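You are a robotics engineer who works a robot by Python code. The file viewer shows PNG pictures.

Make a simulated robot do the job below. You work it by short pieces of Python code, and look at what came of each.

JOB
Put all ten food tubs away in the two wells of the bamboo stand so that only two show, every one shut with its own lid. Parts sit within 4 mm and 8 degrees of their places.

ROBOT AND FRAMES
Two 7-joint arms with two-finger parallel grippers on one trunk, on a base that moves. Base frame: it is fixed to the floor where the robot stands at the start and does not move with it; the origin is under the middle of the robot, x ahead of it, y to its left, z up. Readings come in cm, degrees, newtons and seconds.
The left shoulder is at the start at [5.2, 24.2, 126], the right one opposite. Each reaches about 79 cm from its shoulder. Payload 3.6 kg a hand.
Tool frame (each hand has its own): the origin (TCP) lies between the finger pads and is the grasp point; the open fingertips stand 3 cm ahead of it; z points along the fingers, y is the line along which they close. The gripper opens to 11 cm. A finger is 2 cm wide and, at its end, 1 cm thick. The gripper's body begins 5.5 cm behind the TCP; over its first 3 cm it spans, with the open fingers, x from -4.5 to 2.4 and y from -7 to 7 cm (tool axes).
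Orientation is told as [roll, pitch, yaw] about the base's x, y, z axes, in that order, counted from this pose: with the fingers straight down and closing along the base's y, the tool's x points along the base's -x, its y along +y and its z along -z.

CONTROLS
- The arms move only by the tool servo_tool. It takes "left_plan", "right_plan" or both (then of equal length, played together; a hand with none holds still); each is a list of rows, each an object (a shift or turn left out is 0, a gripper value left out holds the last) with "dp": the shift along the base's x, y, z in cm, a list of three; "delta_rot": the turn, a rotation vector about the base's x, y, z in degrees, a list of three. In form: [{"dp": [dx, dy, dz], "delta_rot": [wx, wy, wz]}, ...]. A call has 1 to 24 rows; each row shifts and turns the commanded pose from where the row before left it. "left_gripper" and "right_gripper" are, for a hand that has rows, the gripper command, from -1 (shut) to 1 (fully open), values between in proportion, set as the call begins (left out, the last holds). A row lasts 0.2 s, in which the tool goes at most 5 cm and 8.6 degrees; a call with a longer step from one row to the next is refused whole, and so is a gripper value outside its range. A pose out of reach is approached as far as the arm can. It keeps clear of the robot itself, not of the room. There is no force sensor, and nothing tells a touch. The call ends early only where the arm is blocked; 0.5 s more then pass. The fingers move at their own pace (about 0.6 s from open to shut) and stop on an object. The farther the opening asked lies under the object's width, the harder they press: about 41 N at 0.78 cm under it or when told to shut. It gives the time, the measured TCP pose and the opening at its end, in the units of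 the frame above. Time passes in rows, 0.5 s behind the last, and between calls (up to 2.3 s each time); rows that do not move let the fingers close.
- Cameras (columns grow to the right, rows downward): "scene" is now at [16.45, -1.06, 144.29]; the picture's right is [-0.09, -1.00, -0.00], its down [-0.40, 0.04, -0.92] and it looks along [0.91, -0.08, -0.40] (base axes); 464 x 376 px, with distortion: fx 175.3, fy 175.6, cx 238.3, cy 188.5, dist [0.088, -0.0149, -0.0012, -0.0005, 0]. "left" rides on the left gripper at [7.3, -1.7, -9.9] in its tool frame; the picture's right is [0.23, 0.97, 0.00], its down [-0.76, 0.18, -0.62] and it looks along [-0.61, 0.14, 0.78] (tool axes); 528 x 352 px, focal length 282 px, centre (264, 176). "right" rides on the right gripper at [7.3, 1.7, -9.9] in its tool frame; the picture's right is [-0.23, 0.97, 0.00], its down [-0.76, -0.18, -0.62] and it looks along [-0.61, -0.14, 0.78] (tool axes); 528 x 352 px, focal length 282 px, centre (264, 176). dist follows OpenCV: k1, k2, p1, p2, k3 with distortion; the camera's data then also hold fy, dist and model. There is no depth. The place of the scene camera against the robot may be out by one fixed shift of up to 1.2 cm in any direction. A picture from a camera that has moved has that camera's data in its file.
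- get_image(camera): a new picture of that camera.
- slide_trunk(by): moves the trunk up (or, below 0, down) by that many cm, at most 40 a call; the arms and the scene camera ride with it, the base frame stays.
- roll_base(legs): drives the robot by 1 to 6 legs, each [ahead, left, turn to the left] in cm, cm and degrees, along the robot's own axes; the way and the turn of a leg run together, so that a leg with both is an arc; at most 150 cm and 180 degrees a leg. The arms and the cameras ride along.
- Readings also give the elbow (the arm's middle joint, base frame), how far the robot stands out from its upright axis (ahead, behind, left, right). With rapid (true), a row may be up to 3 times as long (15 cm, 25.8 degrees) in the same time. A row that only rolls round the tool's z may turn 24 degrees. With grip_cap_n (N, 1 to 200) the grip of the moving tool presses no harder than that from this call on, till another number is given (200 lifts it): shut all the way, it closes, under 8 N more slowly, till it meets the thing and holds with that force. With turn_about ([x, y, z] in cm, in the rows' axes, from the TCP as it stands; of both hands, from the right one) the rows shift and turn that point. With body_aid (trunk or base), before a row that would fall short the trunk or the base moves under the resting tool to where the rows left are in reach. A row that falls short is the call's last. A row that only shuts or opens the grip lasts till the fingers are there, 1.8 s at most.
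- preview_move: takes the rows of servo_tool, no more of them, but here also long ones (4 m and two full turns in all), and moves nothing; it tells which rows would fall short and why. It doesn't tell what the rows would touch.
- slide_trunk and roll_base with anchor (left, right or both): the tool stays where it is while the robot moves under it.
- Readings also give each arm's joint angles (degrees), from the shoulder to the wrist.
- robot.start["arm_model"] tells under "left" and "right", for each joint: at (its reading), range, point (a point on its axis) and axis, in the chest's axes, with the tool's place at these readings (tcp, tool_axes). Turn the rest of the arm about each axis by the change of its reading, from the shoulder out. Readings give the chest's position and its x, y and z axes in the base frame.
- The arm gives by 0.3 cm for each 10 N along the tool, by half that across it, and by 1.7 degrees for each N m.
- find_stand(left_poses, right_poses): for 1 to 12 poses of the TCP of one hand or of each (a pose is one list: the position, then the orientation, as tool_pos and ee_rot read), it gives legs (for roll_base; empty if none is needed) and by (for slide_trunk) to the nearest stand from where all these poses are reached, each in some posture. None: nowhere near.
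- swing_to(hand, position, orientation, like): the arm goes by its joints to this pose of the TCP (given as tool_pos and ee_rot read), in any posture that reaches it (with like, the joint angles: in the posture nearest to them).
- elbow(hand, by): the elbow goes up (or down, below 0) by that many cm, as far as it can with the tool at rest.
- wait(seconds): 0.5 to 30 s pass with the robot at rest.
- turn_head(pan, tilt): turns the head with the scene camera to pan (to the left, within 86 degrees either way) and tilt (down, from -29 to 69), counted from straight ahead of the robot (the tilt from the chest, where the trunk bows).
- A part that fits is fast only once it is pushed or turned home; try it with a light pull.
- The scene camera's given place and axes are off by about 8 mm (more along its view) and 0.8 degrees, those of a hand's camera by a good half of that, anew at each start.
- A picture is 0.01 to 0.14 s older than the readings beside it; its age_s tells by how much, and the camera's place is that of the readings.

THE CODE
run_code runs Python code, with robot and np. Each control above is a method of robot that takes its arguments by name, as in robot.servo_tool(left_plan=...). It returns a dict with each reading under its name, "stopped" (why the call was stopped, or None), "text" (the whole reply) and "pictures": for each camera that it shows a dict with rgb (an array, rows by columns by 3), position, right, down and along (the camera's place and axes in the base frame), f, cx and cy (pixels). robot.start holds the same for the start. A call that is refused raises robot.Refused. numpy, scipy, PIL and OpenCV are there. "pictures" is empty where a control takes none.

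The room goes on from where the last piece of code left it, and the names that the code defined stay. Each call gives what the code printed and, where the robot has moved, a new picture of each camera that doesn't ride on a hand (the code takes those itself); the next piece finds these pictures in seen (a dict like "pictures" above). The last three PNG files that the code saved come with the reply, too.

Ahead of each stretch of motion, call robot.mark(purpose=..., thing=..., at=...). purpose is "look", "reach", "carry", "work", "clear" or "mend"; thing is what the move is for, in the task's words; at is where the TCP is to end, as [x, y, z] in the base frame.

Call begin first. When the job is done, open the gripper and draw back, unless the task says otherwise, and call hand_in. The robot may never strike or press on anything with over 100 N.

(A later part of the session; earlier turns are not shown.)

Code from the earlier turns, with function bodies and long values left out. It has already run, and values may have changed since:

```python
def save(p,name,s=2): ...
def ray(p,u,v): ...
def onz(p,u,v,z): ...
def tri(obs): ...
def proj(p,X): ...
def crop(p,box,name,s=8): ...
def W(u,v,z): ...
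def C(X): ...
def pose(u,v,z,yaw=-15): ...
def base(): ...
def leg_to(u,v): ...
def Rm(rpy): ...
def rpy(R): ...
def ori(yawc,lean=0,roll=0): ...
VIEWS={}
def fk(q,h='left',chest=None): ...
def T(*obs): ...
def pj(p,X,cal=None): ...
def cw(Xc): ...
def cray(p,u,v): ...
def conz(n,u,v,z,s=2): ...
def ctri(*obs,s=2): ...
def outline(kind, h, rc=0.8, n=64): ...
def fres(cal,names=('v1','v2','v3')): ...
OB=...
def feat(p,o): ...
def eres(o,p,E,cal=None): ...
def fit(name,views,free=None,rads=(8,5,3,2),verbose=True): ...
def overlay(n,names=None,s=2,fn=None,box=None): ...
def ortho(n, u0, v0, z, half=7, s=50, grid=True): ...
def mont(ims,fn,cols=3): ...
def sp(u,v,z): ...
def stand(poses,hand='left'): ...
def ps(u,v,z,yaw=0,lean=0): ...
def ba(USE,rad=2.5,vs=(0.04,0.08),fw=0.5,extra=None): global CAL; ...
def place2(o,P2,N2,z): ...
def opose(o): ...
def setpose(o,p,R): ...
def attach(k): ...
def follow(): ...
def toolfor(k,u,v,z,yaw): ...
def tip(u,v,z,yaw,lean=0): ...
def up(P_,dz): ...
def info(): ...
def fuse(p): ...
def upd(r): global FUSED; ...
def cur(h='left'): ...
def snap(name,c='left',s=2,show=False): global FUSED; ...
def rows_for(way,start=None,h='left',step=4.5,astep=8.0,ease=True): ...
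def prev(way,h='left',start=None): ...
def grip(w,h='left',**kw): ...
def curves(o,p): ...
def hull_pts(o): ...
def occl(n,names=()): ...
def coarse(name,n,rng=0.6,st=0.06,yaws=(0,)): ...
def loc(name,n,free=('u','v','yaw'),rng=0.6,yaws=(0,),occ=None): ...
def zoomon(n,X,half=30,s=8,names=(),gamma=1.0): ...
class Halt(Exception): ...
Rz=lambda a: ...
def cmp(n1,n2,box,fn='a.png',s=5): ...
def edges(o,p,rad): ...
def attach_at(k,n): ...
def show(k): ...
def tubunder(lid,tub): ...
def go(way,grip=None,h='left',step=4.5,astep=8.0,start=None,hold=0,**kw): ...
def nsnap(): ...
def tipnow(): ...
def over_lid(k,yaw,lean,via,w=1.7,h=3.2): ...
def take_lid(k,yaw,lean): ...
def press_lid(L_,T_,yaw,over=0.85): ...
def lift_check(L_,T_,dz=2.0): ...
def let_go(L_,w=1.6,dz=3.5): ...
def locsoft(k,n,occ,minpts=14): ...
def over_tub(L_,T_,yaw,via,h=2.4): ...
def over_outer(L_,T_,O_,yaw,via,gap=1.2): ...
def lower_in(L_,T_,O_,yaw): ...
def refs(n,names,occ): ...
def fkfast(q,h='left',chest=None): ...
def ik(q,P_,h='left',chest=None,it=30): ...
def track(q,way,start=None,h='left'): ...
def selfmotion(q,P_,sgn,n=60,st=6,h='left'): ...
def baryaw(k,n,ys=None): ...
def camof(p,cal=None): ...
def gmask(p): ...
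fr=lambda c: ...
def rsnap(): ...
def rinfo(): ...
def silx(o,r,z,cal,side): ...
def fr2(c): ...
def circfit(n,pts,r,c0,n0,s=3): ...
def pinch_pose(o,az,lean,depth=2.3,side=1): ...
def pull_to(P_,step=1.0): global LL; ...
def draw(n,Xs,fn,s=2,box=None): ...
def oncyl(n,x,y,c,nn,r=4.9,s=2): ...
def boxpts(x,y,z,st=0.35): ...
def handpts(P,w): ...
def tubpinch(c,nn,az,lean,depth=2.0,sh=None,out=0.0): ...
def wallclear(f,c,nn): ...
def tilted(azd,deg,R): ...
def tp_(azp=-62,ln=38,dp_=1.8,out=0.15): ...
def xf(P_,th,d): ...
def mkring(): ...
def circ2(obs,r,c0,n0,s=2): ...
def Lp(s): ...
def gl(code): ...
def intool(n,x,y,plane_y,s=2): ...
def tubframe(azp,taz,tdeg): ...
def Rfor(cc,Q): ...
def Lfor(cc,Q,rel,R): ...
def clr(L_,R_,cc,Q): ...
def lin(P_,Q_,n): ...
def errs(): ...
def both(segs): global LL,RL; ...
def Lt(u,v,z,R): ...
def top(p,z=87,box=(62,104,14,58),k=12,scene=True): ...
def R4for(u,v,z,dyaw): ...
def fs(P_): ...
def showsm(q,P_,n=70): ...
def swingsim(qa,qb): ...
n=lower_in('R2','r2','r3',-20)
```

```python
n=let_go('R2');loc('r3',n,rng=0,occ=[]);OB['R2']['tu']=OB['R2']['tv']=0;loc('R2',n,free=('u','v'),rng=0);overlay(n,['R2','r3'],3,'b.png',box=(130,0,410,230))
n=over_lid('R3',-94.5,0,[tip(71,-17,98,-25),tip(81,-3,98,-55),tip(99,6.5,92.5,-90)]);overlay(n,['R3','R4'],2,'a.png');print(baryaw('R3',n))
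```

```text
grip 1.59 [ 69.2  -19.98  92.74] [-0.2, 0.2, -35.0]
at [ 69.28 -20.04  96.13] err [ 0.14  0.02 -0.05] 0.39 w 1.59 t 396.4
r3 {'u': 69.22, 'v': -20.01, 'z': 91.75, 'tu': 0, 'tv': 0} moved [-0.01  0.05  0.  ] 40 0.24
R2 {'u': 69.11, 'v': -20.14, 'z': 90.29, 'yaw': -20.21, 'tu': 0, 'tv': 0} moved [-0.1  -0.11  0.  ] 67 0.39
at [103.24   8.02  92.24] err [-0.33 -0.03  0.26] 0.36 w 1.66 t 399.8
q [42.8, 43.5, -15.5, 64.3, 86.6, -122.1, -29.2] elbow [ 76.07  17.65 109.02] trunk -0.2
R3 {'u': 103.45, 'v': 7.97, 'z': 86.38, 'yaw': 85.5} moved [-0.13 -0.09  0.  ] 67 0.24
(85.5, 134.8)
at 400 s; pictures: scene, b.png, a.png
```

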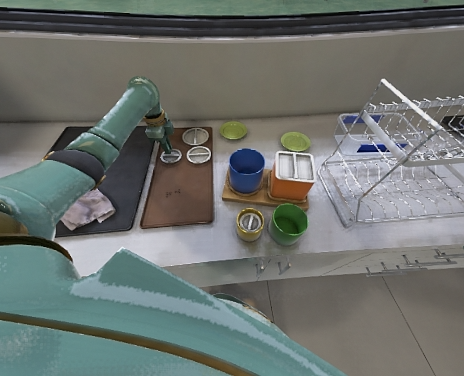

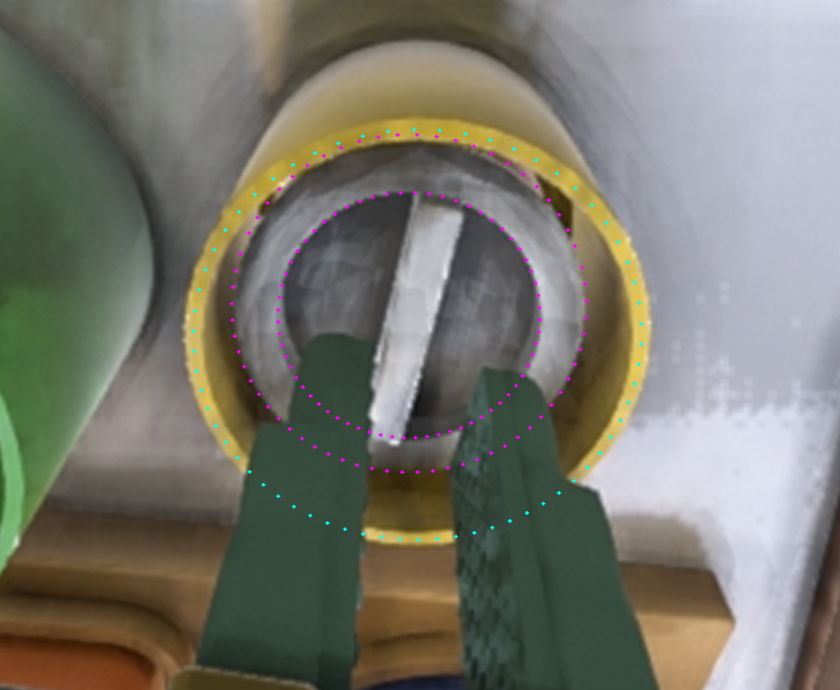

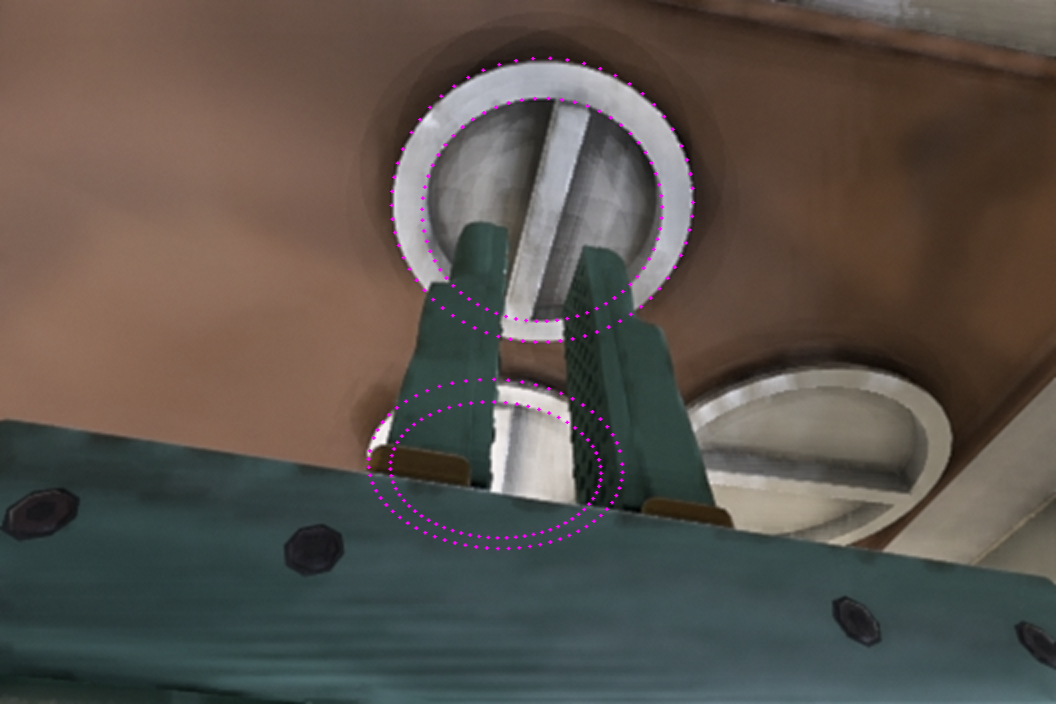

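```python
n=take_lid('R3',-94.5,0);overlay(n,['R3'],2,'a.png')
y3=OB['R3']['yaw']-(-94.5)   # bar yaw less tool yaw
n=over_tub('R3','r3',-20+y3,[(*up(cur(),3),2.0),tip(96,6,95,-80),tip(81,-3,98,-50),tip(71.5,-16.5,96.5,-24)]);overlay(n,['R3','r3','r4'],2,'b.png')
print(refs(n,['r4'],['R3','r3']))
```

```text
at [103.64   8.    88.81] err [0.2  0.03 0.03] 0.37 w 1.66 t 401.8
grip 0.65 [103.67   7.97  88.86] [0.2, 0.2, -109.4]
R3 {'u': 103.69, 'v': 7.98, 'z': 86.39, 'yaw': 85.5} moved [0.25 0.01 0.02] 61 0.25
in hand [-0.02  0.01  2.45]
at [ 69.2  -20.14  96.5 ] err [-0.   -0.1  -0.09] 0.43 w 0.65 t 406.3
q [58.3, 28.5, -70.8, 121.0, 111.1, -133.4, 142.4] elbow [ 78.02   6.74 109.19] trunk -0.2
r3 hidden, keep 5
R3 {'u': 69.18, 'v': -20.12, 'z': 94.06, 'yaw': 159.68, 'tu': -0.23, 'tv': -0.02}
ref r4 [ 0.02 -0.02] 38
[ 0.02 -0.02]
at 406 s; pictures: scene, a.png, b.png
```

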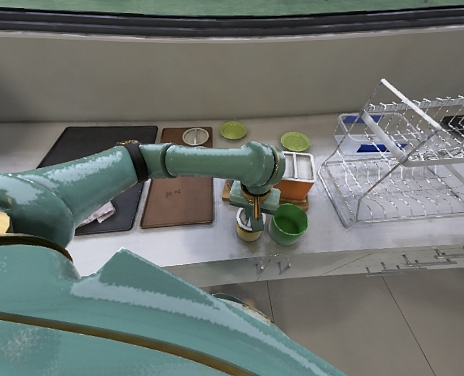

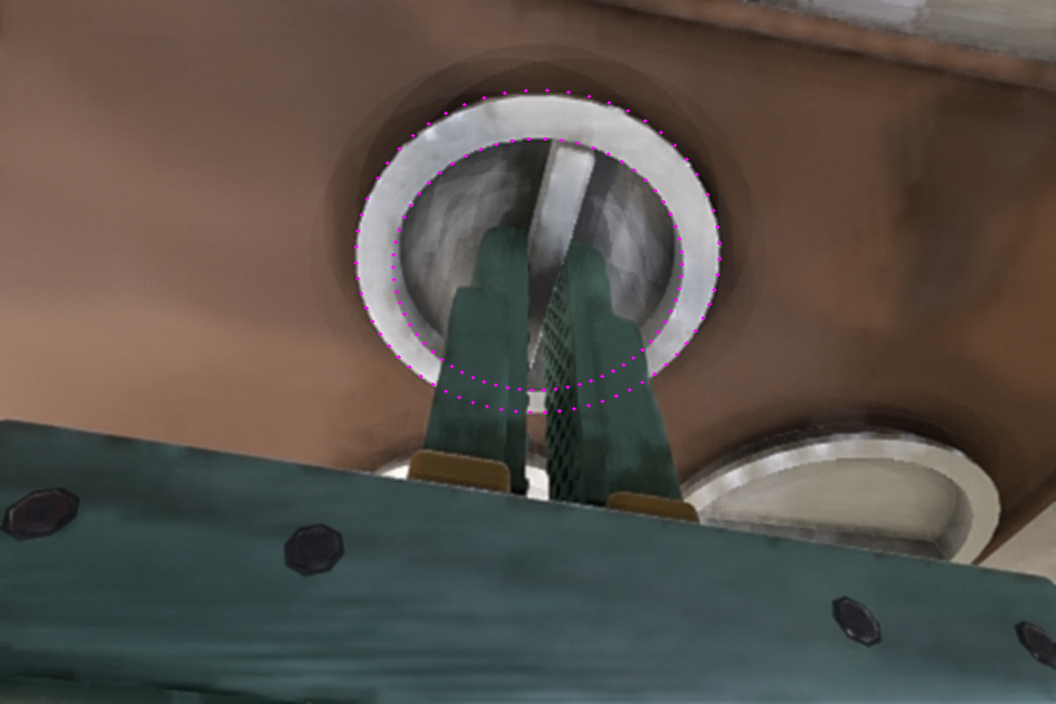

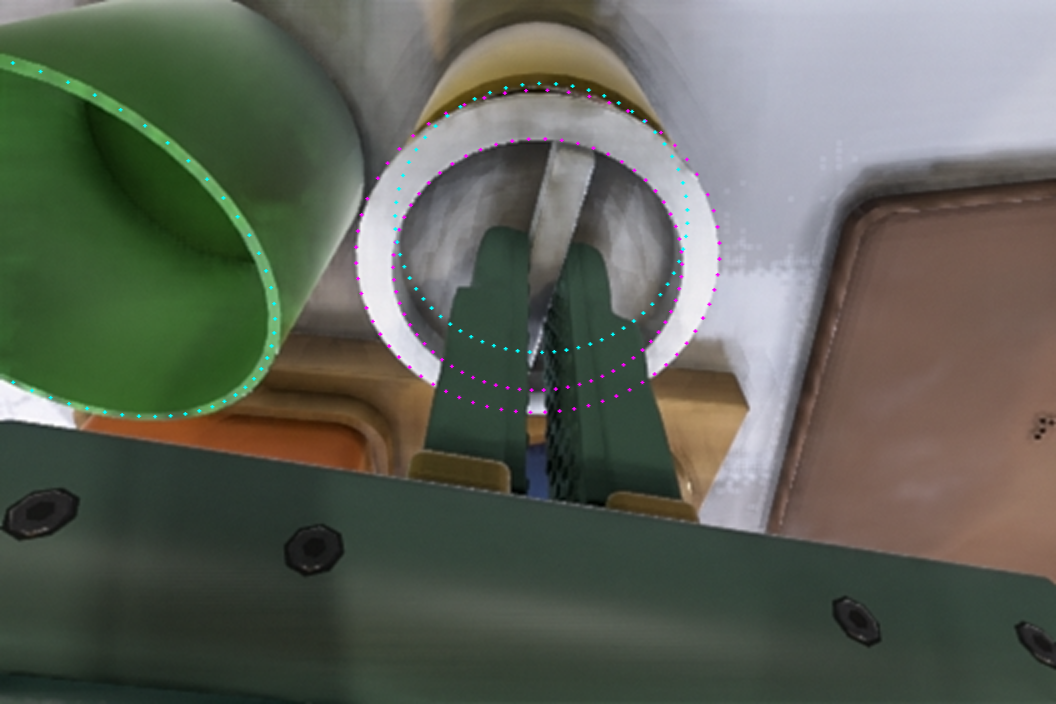

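```python
n1,n2=press_lid('R3','r3',-20+y3)
n=lift_check('R3','r3',2.0)
```

```text
at [ 69.29 -20.01  94.56] err [0.09 0.03 0.37] 0.33 w 0.65 t 408.1
R3 {'u': 69.3, 'v': -19.97, 'z': 92.06, 'yaw': 160.09, 'tu': 0.16, 'tv': -0.11}
over rim 0.31
at [ 69.19 -20.12  94.43] err [-0.01 -0.08  0.84] 0.29 w 0.65 t 409.4
R3 {'u': 69.19, 'v': -20.07, 'z': 92.02, 'yaw': 160.08, 'tu': 0.1, 'tv': -0.14}
over rim 0.27
at [ 69.2  -20.02  96.58] err [-0.    0.01  0.12] 0.21 w 0.65 t 411.2
R3 {'u': 69.27, 'v': -20.01, 'z': 94.07, 'yaw': 160.13, 'tu': 0.23, 'tv': -0.09}
at 411 s; pictures: scene, lift.png
```

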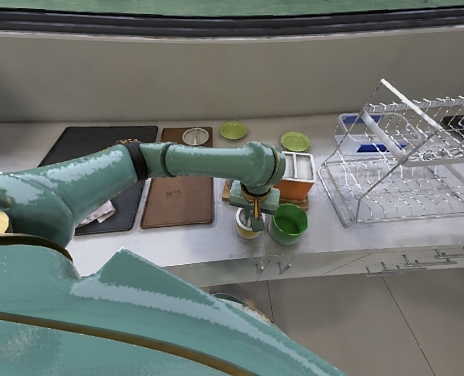

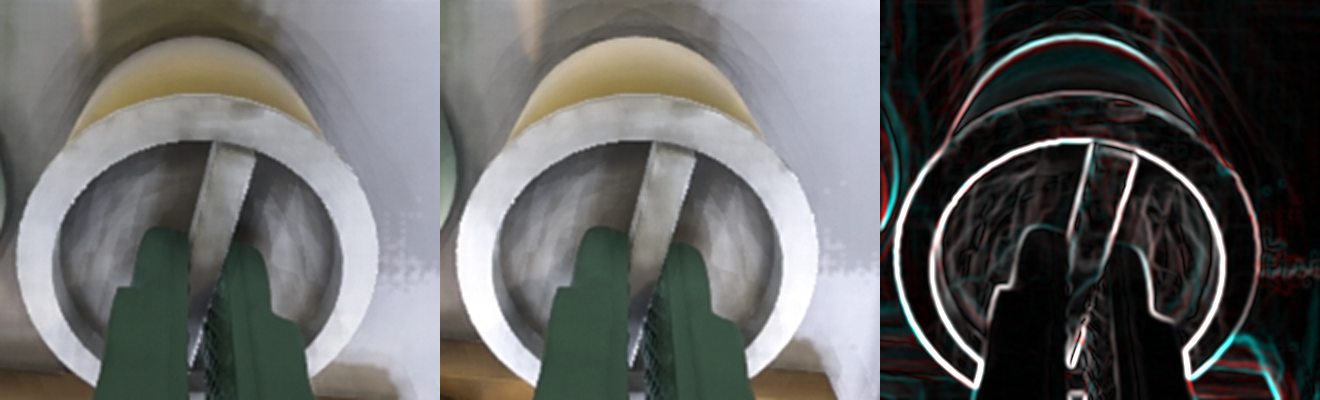

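```python
n=over_outer('R3','r3','r4',-35+y3,[(*toolfor('R3',69.2,-20.3,100.8,-23+y3),3.0),(*toolfor('R3',68.8,-23.5,102.3,-27+y3),3.0)])
loc('r4',n,rng=0.5,occ=['R3','r3']);overlay(n,['R3','r4'],3,'a.png',box=(110,0,430,230))
```

```text
at [ 68.   -31.11 104.33] err [ 0.24  0.11 -0.02] 0.24 w 0.65 t 413.6
q [75.1, 9.2, -72.7, 101.5, 123.8, -136.0, 133.1] elbow [ 77.99  -5.11 115.86] trunk -0.1
r4 {'u': 67.89, 'v': -31.16, 'z': 93.75} moved [0.11 0.05 0.  ] 24 0.12
R3 {'u': 67.99, 'v': -31.13, 'z': 101.91, 'yaw': 144.93, 'tu': -0.23, 'tv': 0.09}
r4 {'u': 67.89, 'v': -31.16, 'z': 93.75} moved [0.04 0.02 0.  ] 24 0.12
at 414 s; pictures: scene, a.png
```

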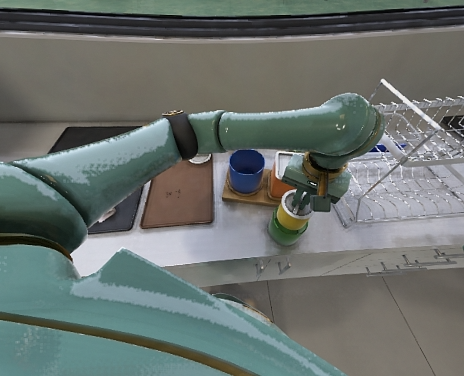

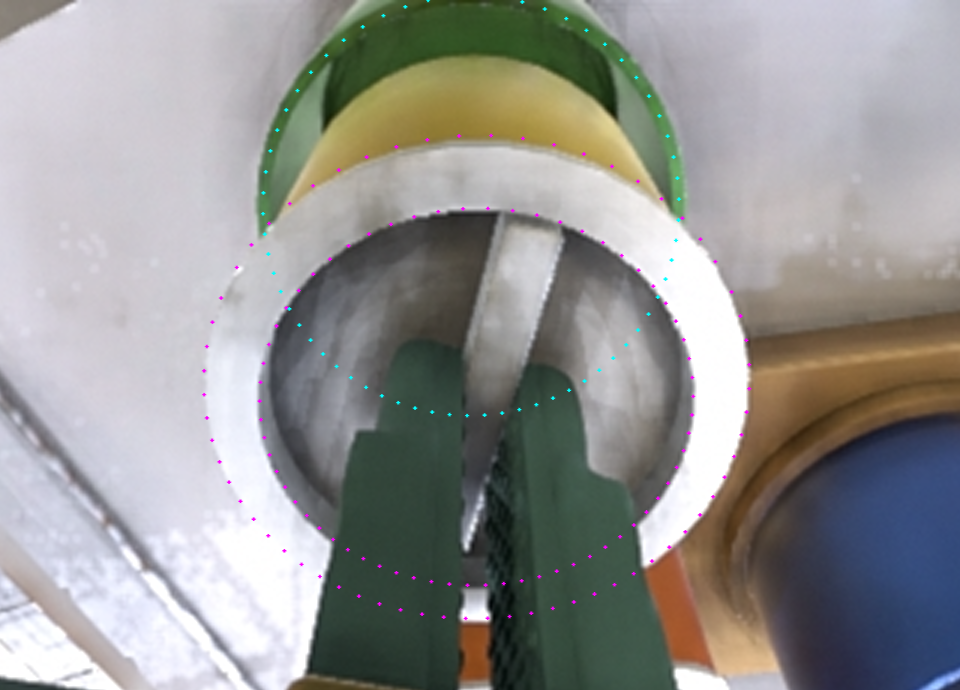

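```python
n=lower_in('R3','r3','r4',-35+y3);overlay(n,['R3','r4'],3,'a.png',box=(110,0,430,240))
```

```text
at [ 67.8  -31.24 102.05] err [-0.06 -0.06 -0.1 ] 0.49 w 0.65 t 415.1
at [ 67.79 -31.26  96.93] err [-0.08 -0.09  0.03] 0.19 w 0.65 t 416.4
r4 {'u': 67.86, 'v': -31.26, 'z': 93.75} moved [-0.02 -0.1   0.  ] 38 0.29
R3 {'u': 67.8, 'v': -31.25, 'z': 94.5, 'yaw': 144.93, 'tu': -0.17, 'tv': 0.01}
at [ 67.76 -31.22  94.78] err [-0.09  0.02  0.13] 0.46 w 0.65 t 418.1
R3 {'u': 67.81, 'v': -31.19, 'z': 92.27, 'yaw': 145.39, 'tu': -0.24, 'tv': 0.07}
r4 {'u': 67.81, 'v': -31.22, 'z': 93.75} moved [-0.06  0.01  0.  ] 43 0.56
at 418 s; pictures: scene, a.png
```

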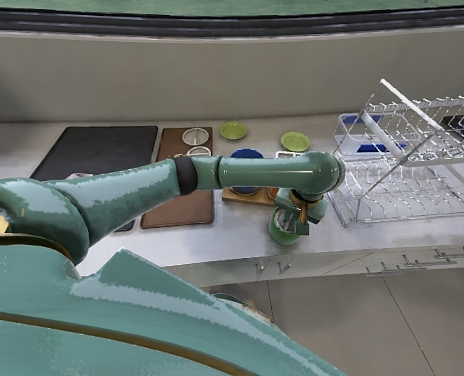

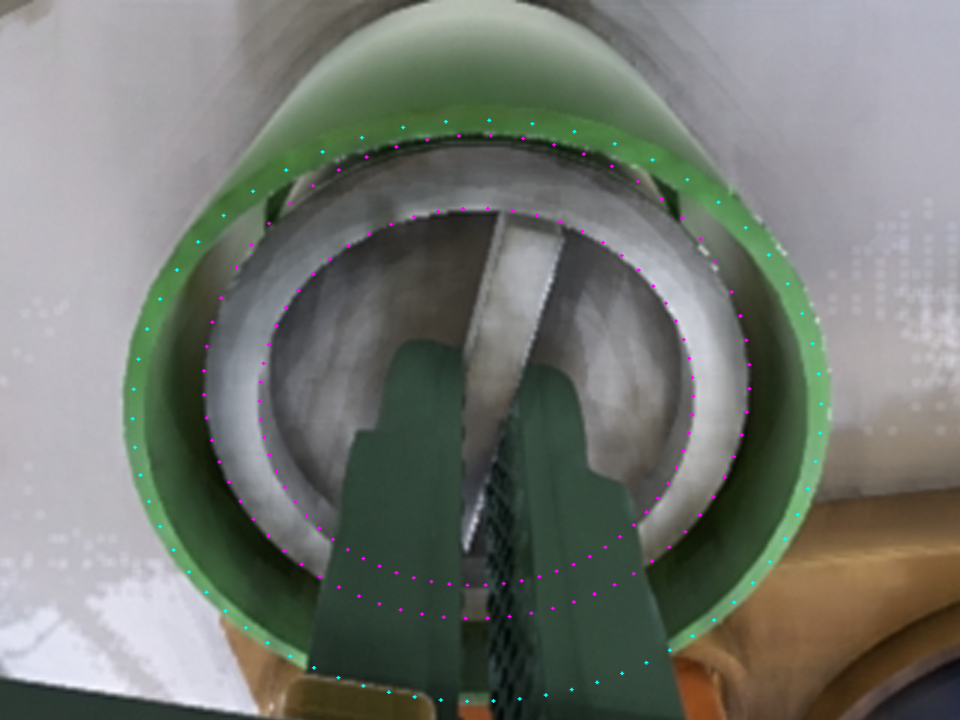

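```python
n=let_go('R3');loc('r4',n,free=('u','v'),rng=0.3,occ=[]);OB['R3']['tu']=OB['R3']['tv']=0;loc('R3',n,free=('u','v'),rng=0);overlay(n,['R3','r4'],3,'b.png',box=(110,0,430,240))
n=over_lid('R4',-88,0,[tip(70,-24,98,-38),tip(80,-8,98,-58),tip(99,-3.5,92.5,-85)]);overlay(n,['R4','R5'],2,'a.png');print(baryaw('R4',n))
```

```text
grip 1.56 [ 67.93 -31.17  94.68] [0.0, 0.2, -49.5]
at [ 67.76 -31.22  97.98] err [-0.09  0.02 -0.17] 0.46 w 1.56 t 420.3
r4 {'u': 67.83, 'v': -31.23, 'z': 93.75} moved [ 0.02 -0.02  0.  ] 42 0.49
R3 {'u': 67.84, 'v': -31.23, 'z': 92.27, 'yaw': 145.39, 'tu': 0, 'tv': 0} moved [ 0.04 -0.03  0.  ] 66 0.27
at [103.39  -3.19  91.8 ] err [-0.08  0.08 -0.18] 0.42 w 1.69 t 423.8
q [51.8, 31.9, -23.9, 59.2, 81.0, -121.6, -14.7] elbow [ 77.68  10.4  109.04] trunk -0.1
R4 {'u': 103.38, 'v': -3.23, 'z': 86.38, 'yaw': 92} moved [-0.09  0.03  0.  ] 80 0.63
(-88.0, 143.8)
at 424 s; pictures: scene, b.png, a.png
```

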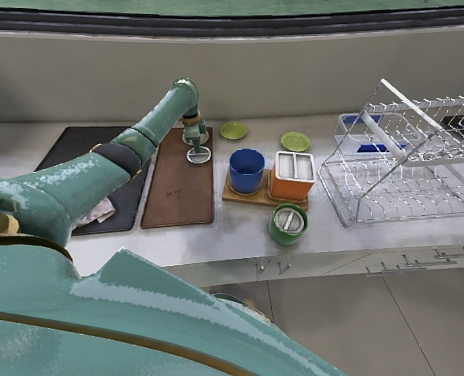

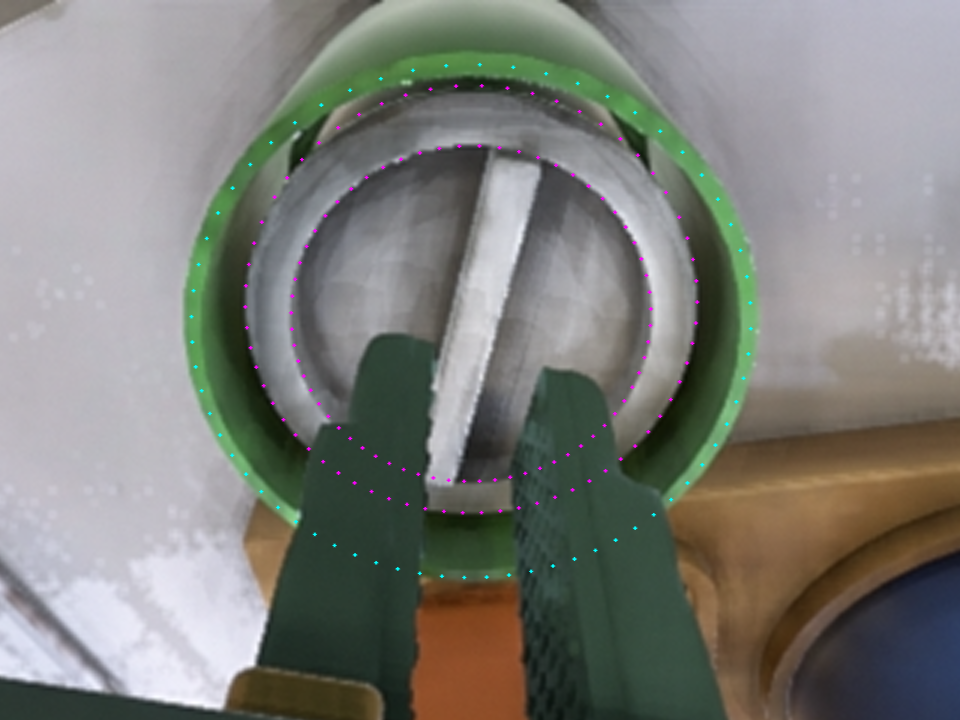

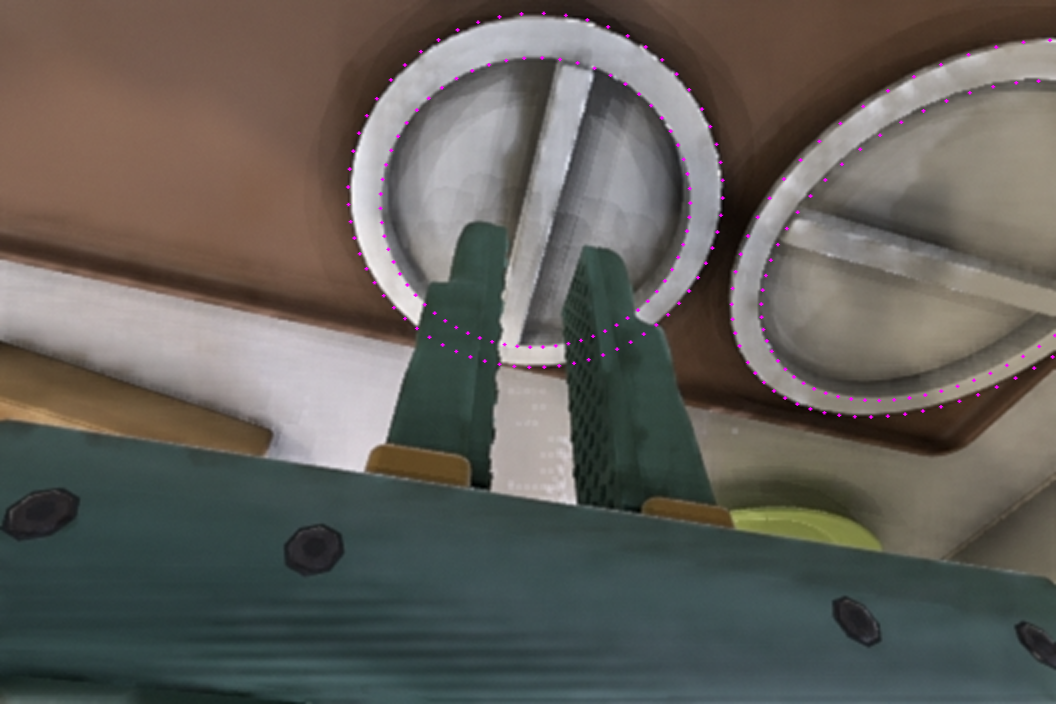

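```python
n=take_lid('R4',-88,0);overlay(n,['R4'],2,'a.png')
y4=OB['R4']['yaw']+88
n=over_tub('R4','r4',-35+y4,[(*up(cur(),3),2.0),tip(96,-3,95,-80),tip(79,-7,99,-55),tip(69.5,-24,98.5,-38)]);overlay(n,['R4','r4','r5'],2,'b.png')
```

```text
at [103.68  -3.27  89.01] err [ 0.3  -0.03  0.23] 0.44 w 1.69 t 425.7
grip 0.68 [103.7   -3.28  88.97] [-0.4, -0.4, -102.6]
R4 {'u': 103.61, 'v': -3.35, 'z': 86.37, 'yaw': 92} moved [ 0.23 -0.12 -0.02] 75 0.42
in hand [-0.03  0.01  2.56]
at [ 67.65 -31.19  98.52] err [-0.15  0.   -0.19] 0.52 w 0.68 t 430.3
q [65.6, 8.9, -72.6, 100.4, 111.6, -134.0, 127.9] elbow [ 76.16  -4.25 111.05] trunk -0.1
r4 hidden, keep 0
R4 {'u': 67.69, 'v': -31.18, 'z': 95.91, 'yaw': 144.65, 'tu': 0.33, 'tv': -0.13}
at 430 s; pictures: scene, a.png, b.png
```

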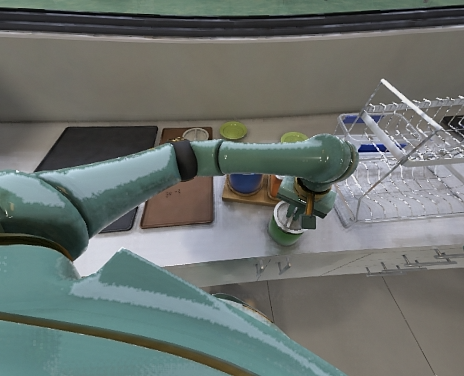

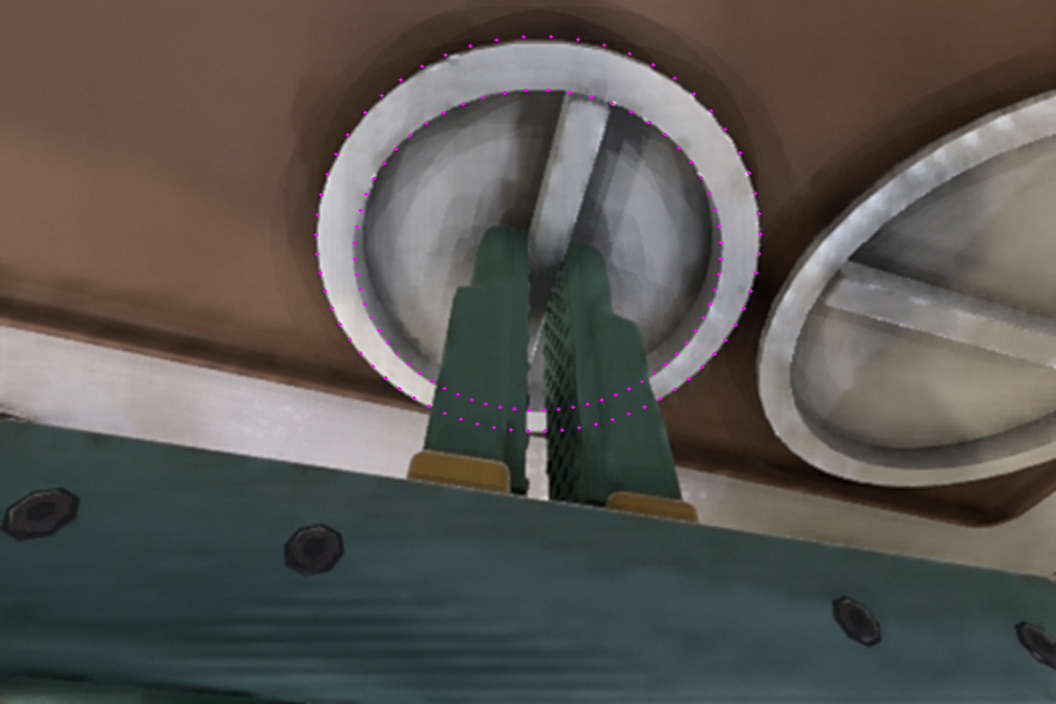

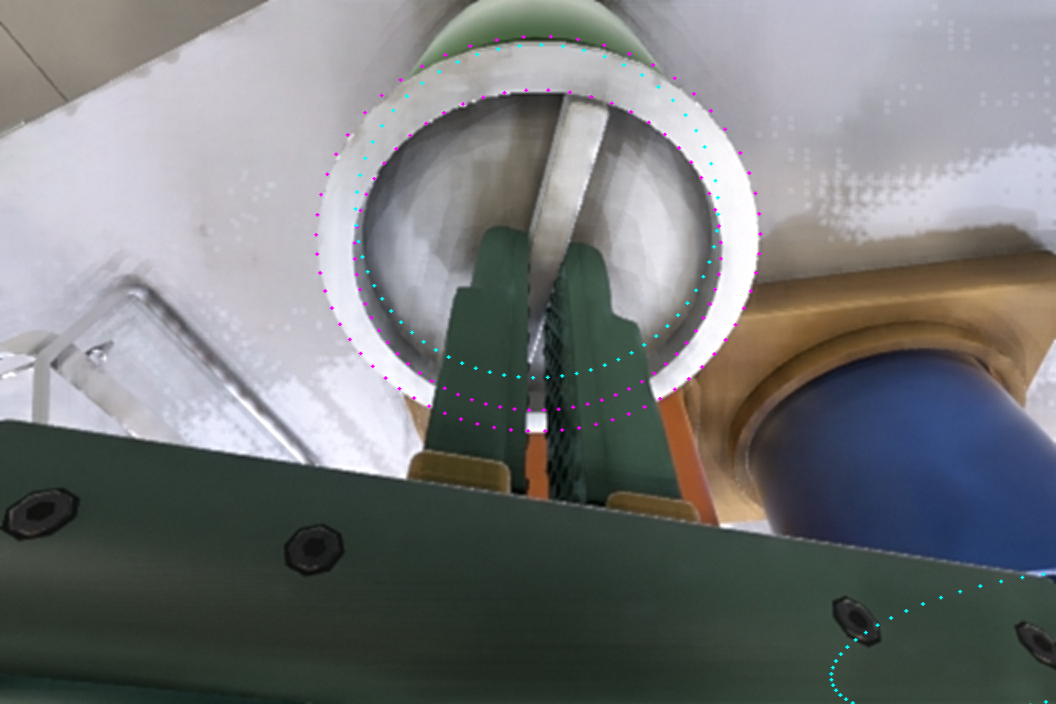

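```python
n1,n2=press_lid('R4','r4',-35+y4)
n=lift_check('R4','r4',2.0)
```

```text
at [ 67.72 -31.24  96.72] err [-0.07 -0.04  0.41] 0.1 w 0.68 t 432.1
R4 {'u': 67.74, 'v': -31.33, 'z': 94.18, 'yaw': 145.06, 'tu': 0.0, 'tv': 0.12}
over rim 0.43
at [ 67.87 -31.34  96.62] err [ 0.08 -0.14  0.91] 0.1 w 0.68 t 433.4
R4 {'u': 67.92, 'v': -31.3, 'z': 94.01, 'yaw': 145.03, 'tu': -0.02, 'tv': 0.11}
over rim 0.26
at [ 67.95 -31.16  98.85] err [0.16 0.03 0.28] 0.35 w 0.68 t 434.9
R4 {'u': 67.9, 'v': -31.19, 'z': 96.25, 'yaw': 145.14, 'tu': 0.01, 'tv': 0.38}
at 435 s; pictures: scene, lift.png
```

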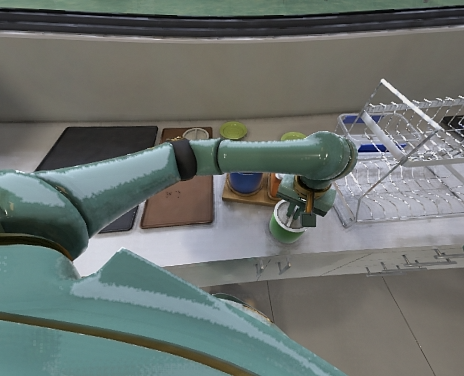

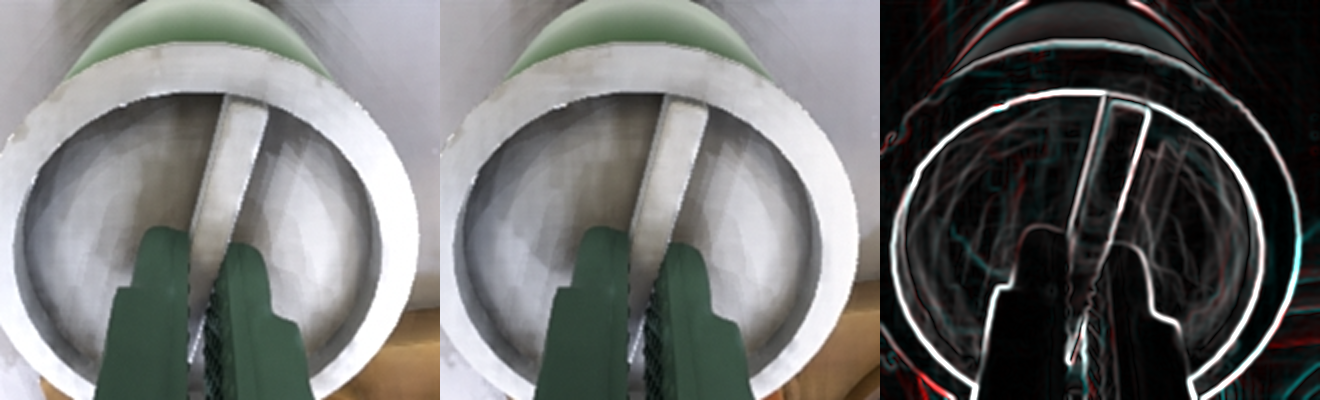

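```python
n=over_outer('R4','r4','r5',-12+y4,[(*toolfor('R4',68.0,-31,105.5,-33+y4),3.0),(*toolfor('R4',69.8,-29.5,108.7,-30+y4),2.5),(*toolfor('R4',80,-24,109,-18+y4),3.0)])
loc('r5',n,rng=0.5,free=('u','v'),occ=['R4','r4']);overlay(n,['R4','r5'],2,'a.png')
```

```text
at [ 86.59 -21.08 111.02] err [-0.01 -0.11 -0.08] 0.51 w 0.68 t 438.3
q [83.1, 32.1, -64.9, 93.2, 133.4, -139.3, 129.0] elbow [ 82.3    6.42 121.09] trunk -0.1
r5 hidden, keep 10
R4 {'u': 86.57, 'v': -21.08, 'z': 108.39, 'yaw': 167.64, 'tu': 0.15, 'tv': -0.03}
r5 {'u': 86.7, 'v': -20.95, 'z': 98.39, 'tu': 0.01, 'tv': 0.02, 'yaw': -45.09} moved [0.05 0.04 0.  ] 10 0.15
at 438 s; pictures: scene, a.png
```

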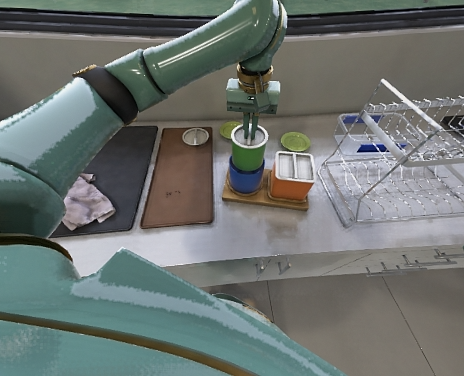

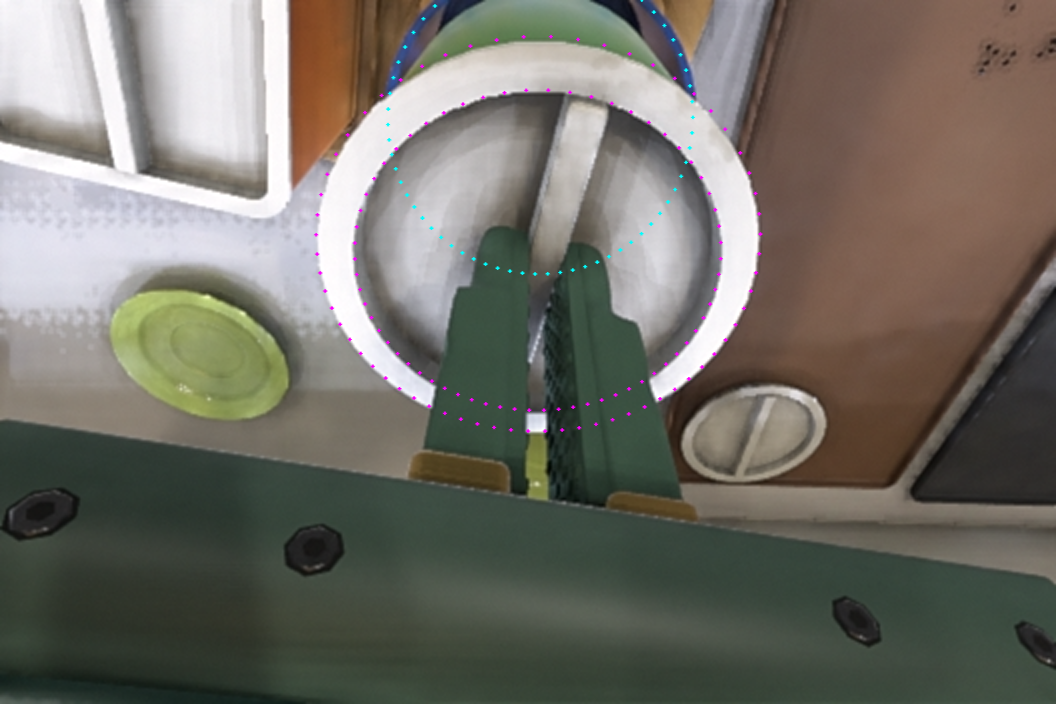

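```python
n=lower_in('R4','r4','r5',-12+y4);overlay(n,['R4','r5'],2,'a.png')
```

```text
at [ 86.67 -21.04 108.99] err [ 0.02 -0.11  0.09] 0.23 w 0.68 t 439.9
at [ 86.64 -20.73 101.69] err [-0.01  0.2   0.04] 0.23 w 0.68 t 441.4
r5 {'u': 86.75, 'v': -20.91, 'z': 98.39, 'tu': 0.01, 'tv': 0.02, 'yaw': -45.09} moved [0.06 0.04 0.  ] 32 0.27
R4 {'u': 86.69, 'v': -20.78, 'z': 99.08, 'yaw': 168.18, 'tu': 0.08, 'tv': -0.04}
at [ 86.65 -20.93  99.7 ] err [-0.04 -0.02  0.3 ] 0.27 w 0.68 t 443.3
R4 {'u': 86.73, 'v': -21.03, 'z': 97.07, 'yaw': 168.17, 'tu': -0.26, 'tv': 0.05}
r5 {'u': 86.75, 'v': -20.97, 'z': 98.39, 'tu': 0.01, 'tv': 0.02, 'yaw': -45.09} moved [ 0.02 -0.04  0.  ] 45 0.47
at 443 s; pictures: scene, a.png
```

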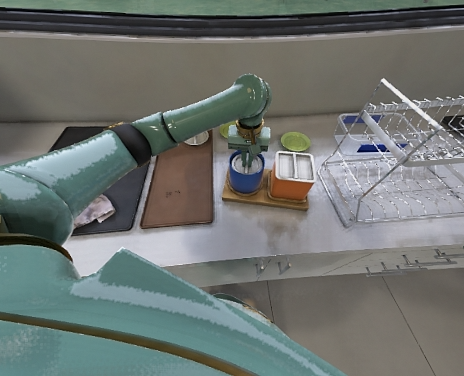

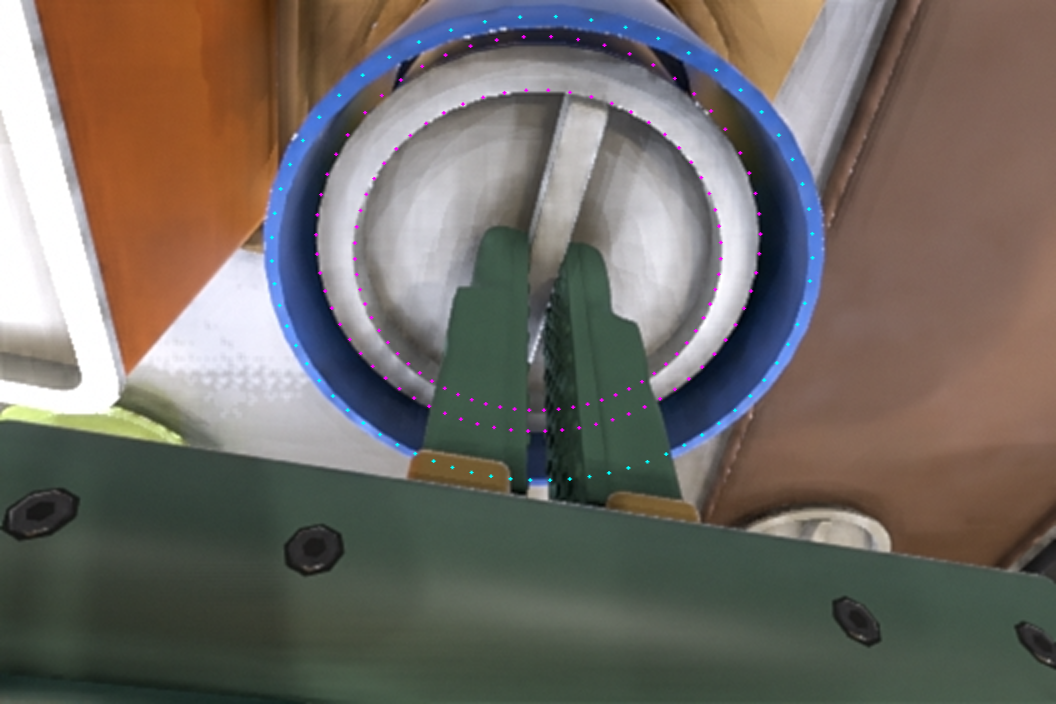

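```python
n=let_go('R4');loc('r5',n,free=('u','v'),rng=0.3,occ=[]);OB['R4']['tu']=OB['R4']['tv']=0;loc('R4',n,free=('u','v'),rng=0);overlay(n,['R4','r5'],2,'b.png')
for ln in(20,22,24): print(ln,prev([tip(89,-18.5,102,-10,3),tip(100,-9,100,-4,14),tip(115.3,-1.5,89.5,-0.5,ln),tip(115.5,-1.5,86.1,-0.5,ln)],'left')[:120])
```

```text
grip 1.55 [ 86.75 -21.08  99.5 ] [-0.6, -0.4, -26.7]
at [ 86.67 -20.94 102.97] err [-0.01 -0.03  0.07] 0.26 w 1.55 t 445.3
r5 {'u': 86.79, 'v': -20.91, 'z': 98.39, 'tu': 0.01, 'tv': 0.02, 'yaw': -45.09} moved [0.04 0.06 0.  ] 39 0.22
R4 {'u': 86.79, 'v': -21.05, 'z': 97.07, 'yaw': 168.17, 'tu': 0, 'tv': 0} moved [ 0.06 -0.02  0.  ] 77 0.49
20 every row is in reach
22 every row is in reach
24 every row is in reach
at 446 s; pictures: scene, b.png
```

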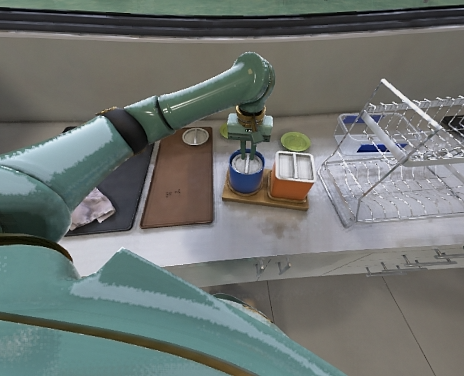

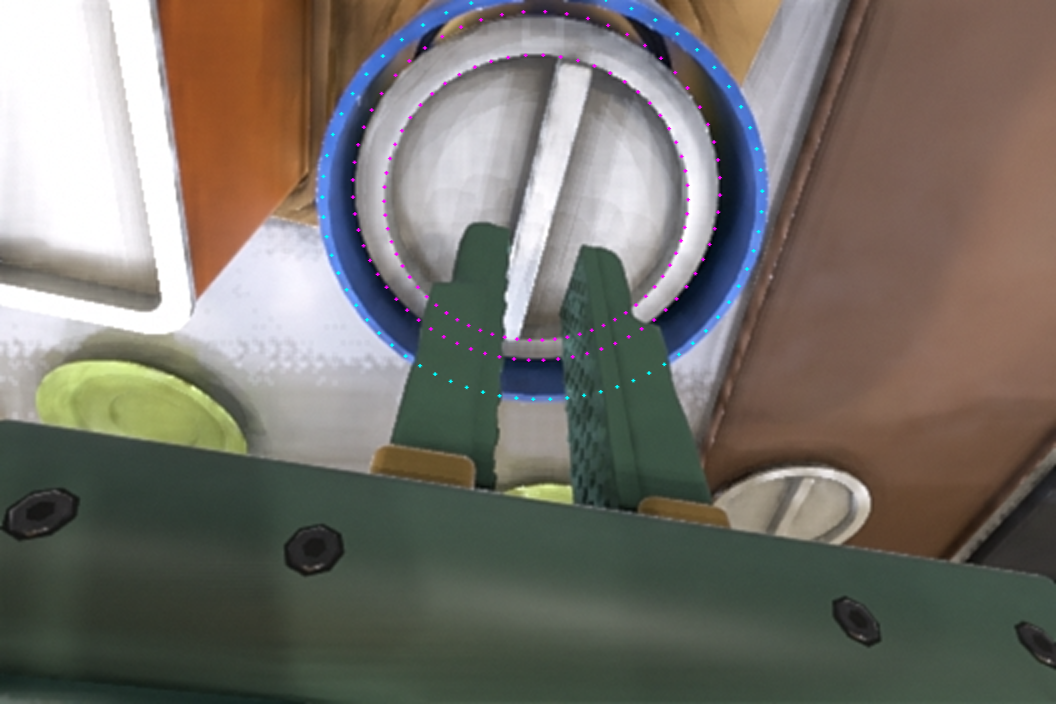

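```python
n=over_lid('R5',-0.5,20,[tip(89,-18.5,102,-10,3),tip(100,-9,99.5,-4,13),tip(112,-2.8,92.5,-0.5,20)]);overlay(n,['R5'],2,'a.png');print(baryaw('R5',n))
```

```text
at [114.16  -1.54  91.93] err [-0.11 -0.03 -0.21] 0.39 w 1.67 t 448.5
q [65.5, 31.6, -41.3, 34.5, 64.3, -79.4, 48.1] elbow [ 80.45   7.86 113.87] trunk -0.2
R5 {'u': 115.38, 'v': -1.47, 'z': 86.38, 'yaw': -0.5} moved [0.08 0.04 0.  ] 73 0.37
(0.5, 71.5)
at 449 s; pictures: scene, a.png
```

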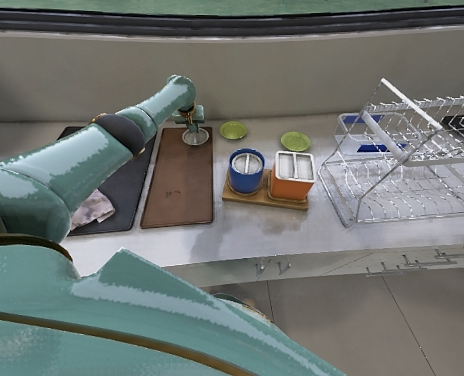

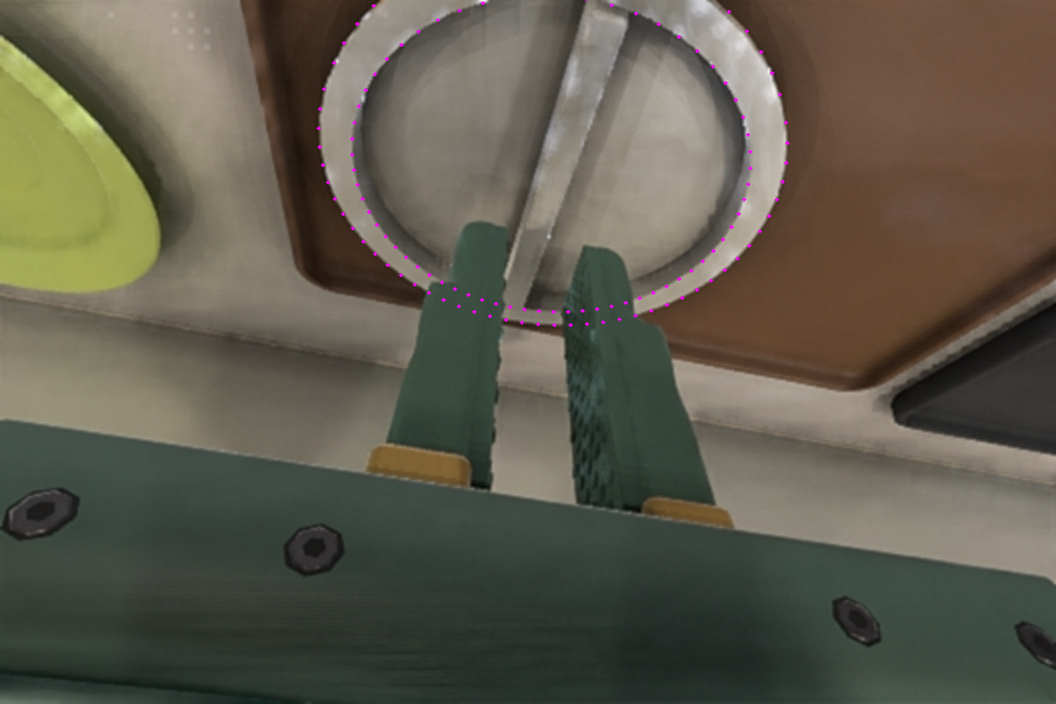

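```python
OB['R5']['yaw']=0.0
n=take_lid('R5',0,20);overlay(n,['R5'],2,'a.png')
n=over_tub('R5','r5',-12,[(*up(cur(),2.5),2.0),toolfor('R5',109,-4,95,-2),toolfor('R5',100,-10.5,101,-6),toolfor('R5',91,-18,101.8,-10)]);overlay(n,['R5','r5','S5'],2,'b.png')
print(refs(n,['S5'],['R5','r5']))
```

```text
at [114.58  -1.44  89.11] err [0.02 0.03 0.17] 0.41 w 1.67 t 450.6
grip 0.69 [114.55  -1.46  89.1 ] [0.1, -20.0, -15.4]
R5 {'u': 115.4, 'v': -1.43, 'z': 86.36, 'yaw': 0.0} moved [ 0.02  0.04 -0.02] 72 0.18
in hand [0.09 0.02 2.92]
at [ 86.08 -20.73 103.41] err [ 0.18  0.01 -0.16] 0.17 w 0.69 t 454.7
q [66.4, 33.9, -62.0, 109.6, 98.2, -131.8, 127.3] elbow [ 80.28   8.59 113.74] trunk -0.1
r5 hidden, keep 6
R5 {'u': 86.93, 'v': -20.92, 'z': 100.64, 'yaw': -11.95, 'tu': -0.19, 'tv': 0.06}
ref S5 [ 0.11 -0.11] 29
[ 0.11 -0.11]
at 455 s; pictures: scene, a.png, b.png
```

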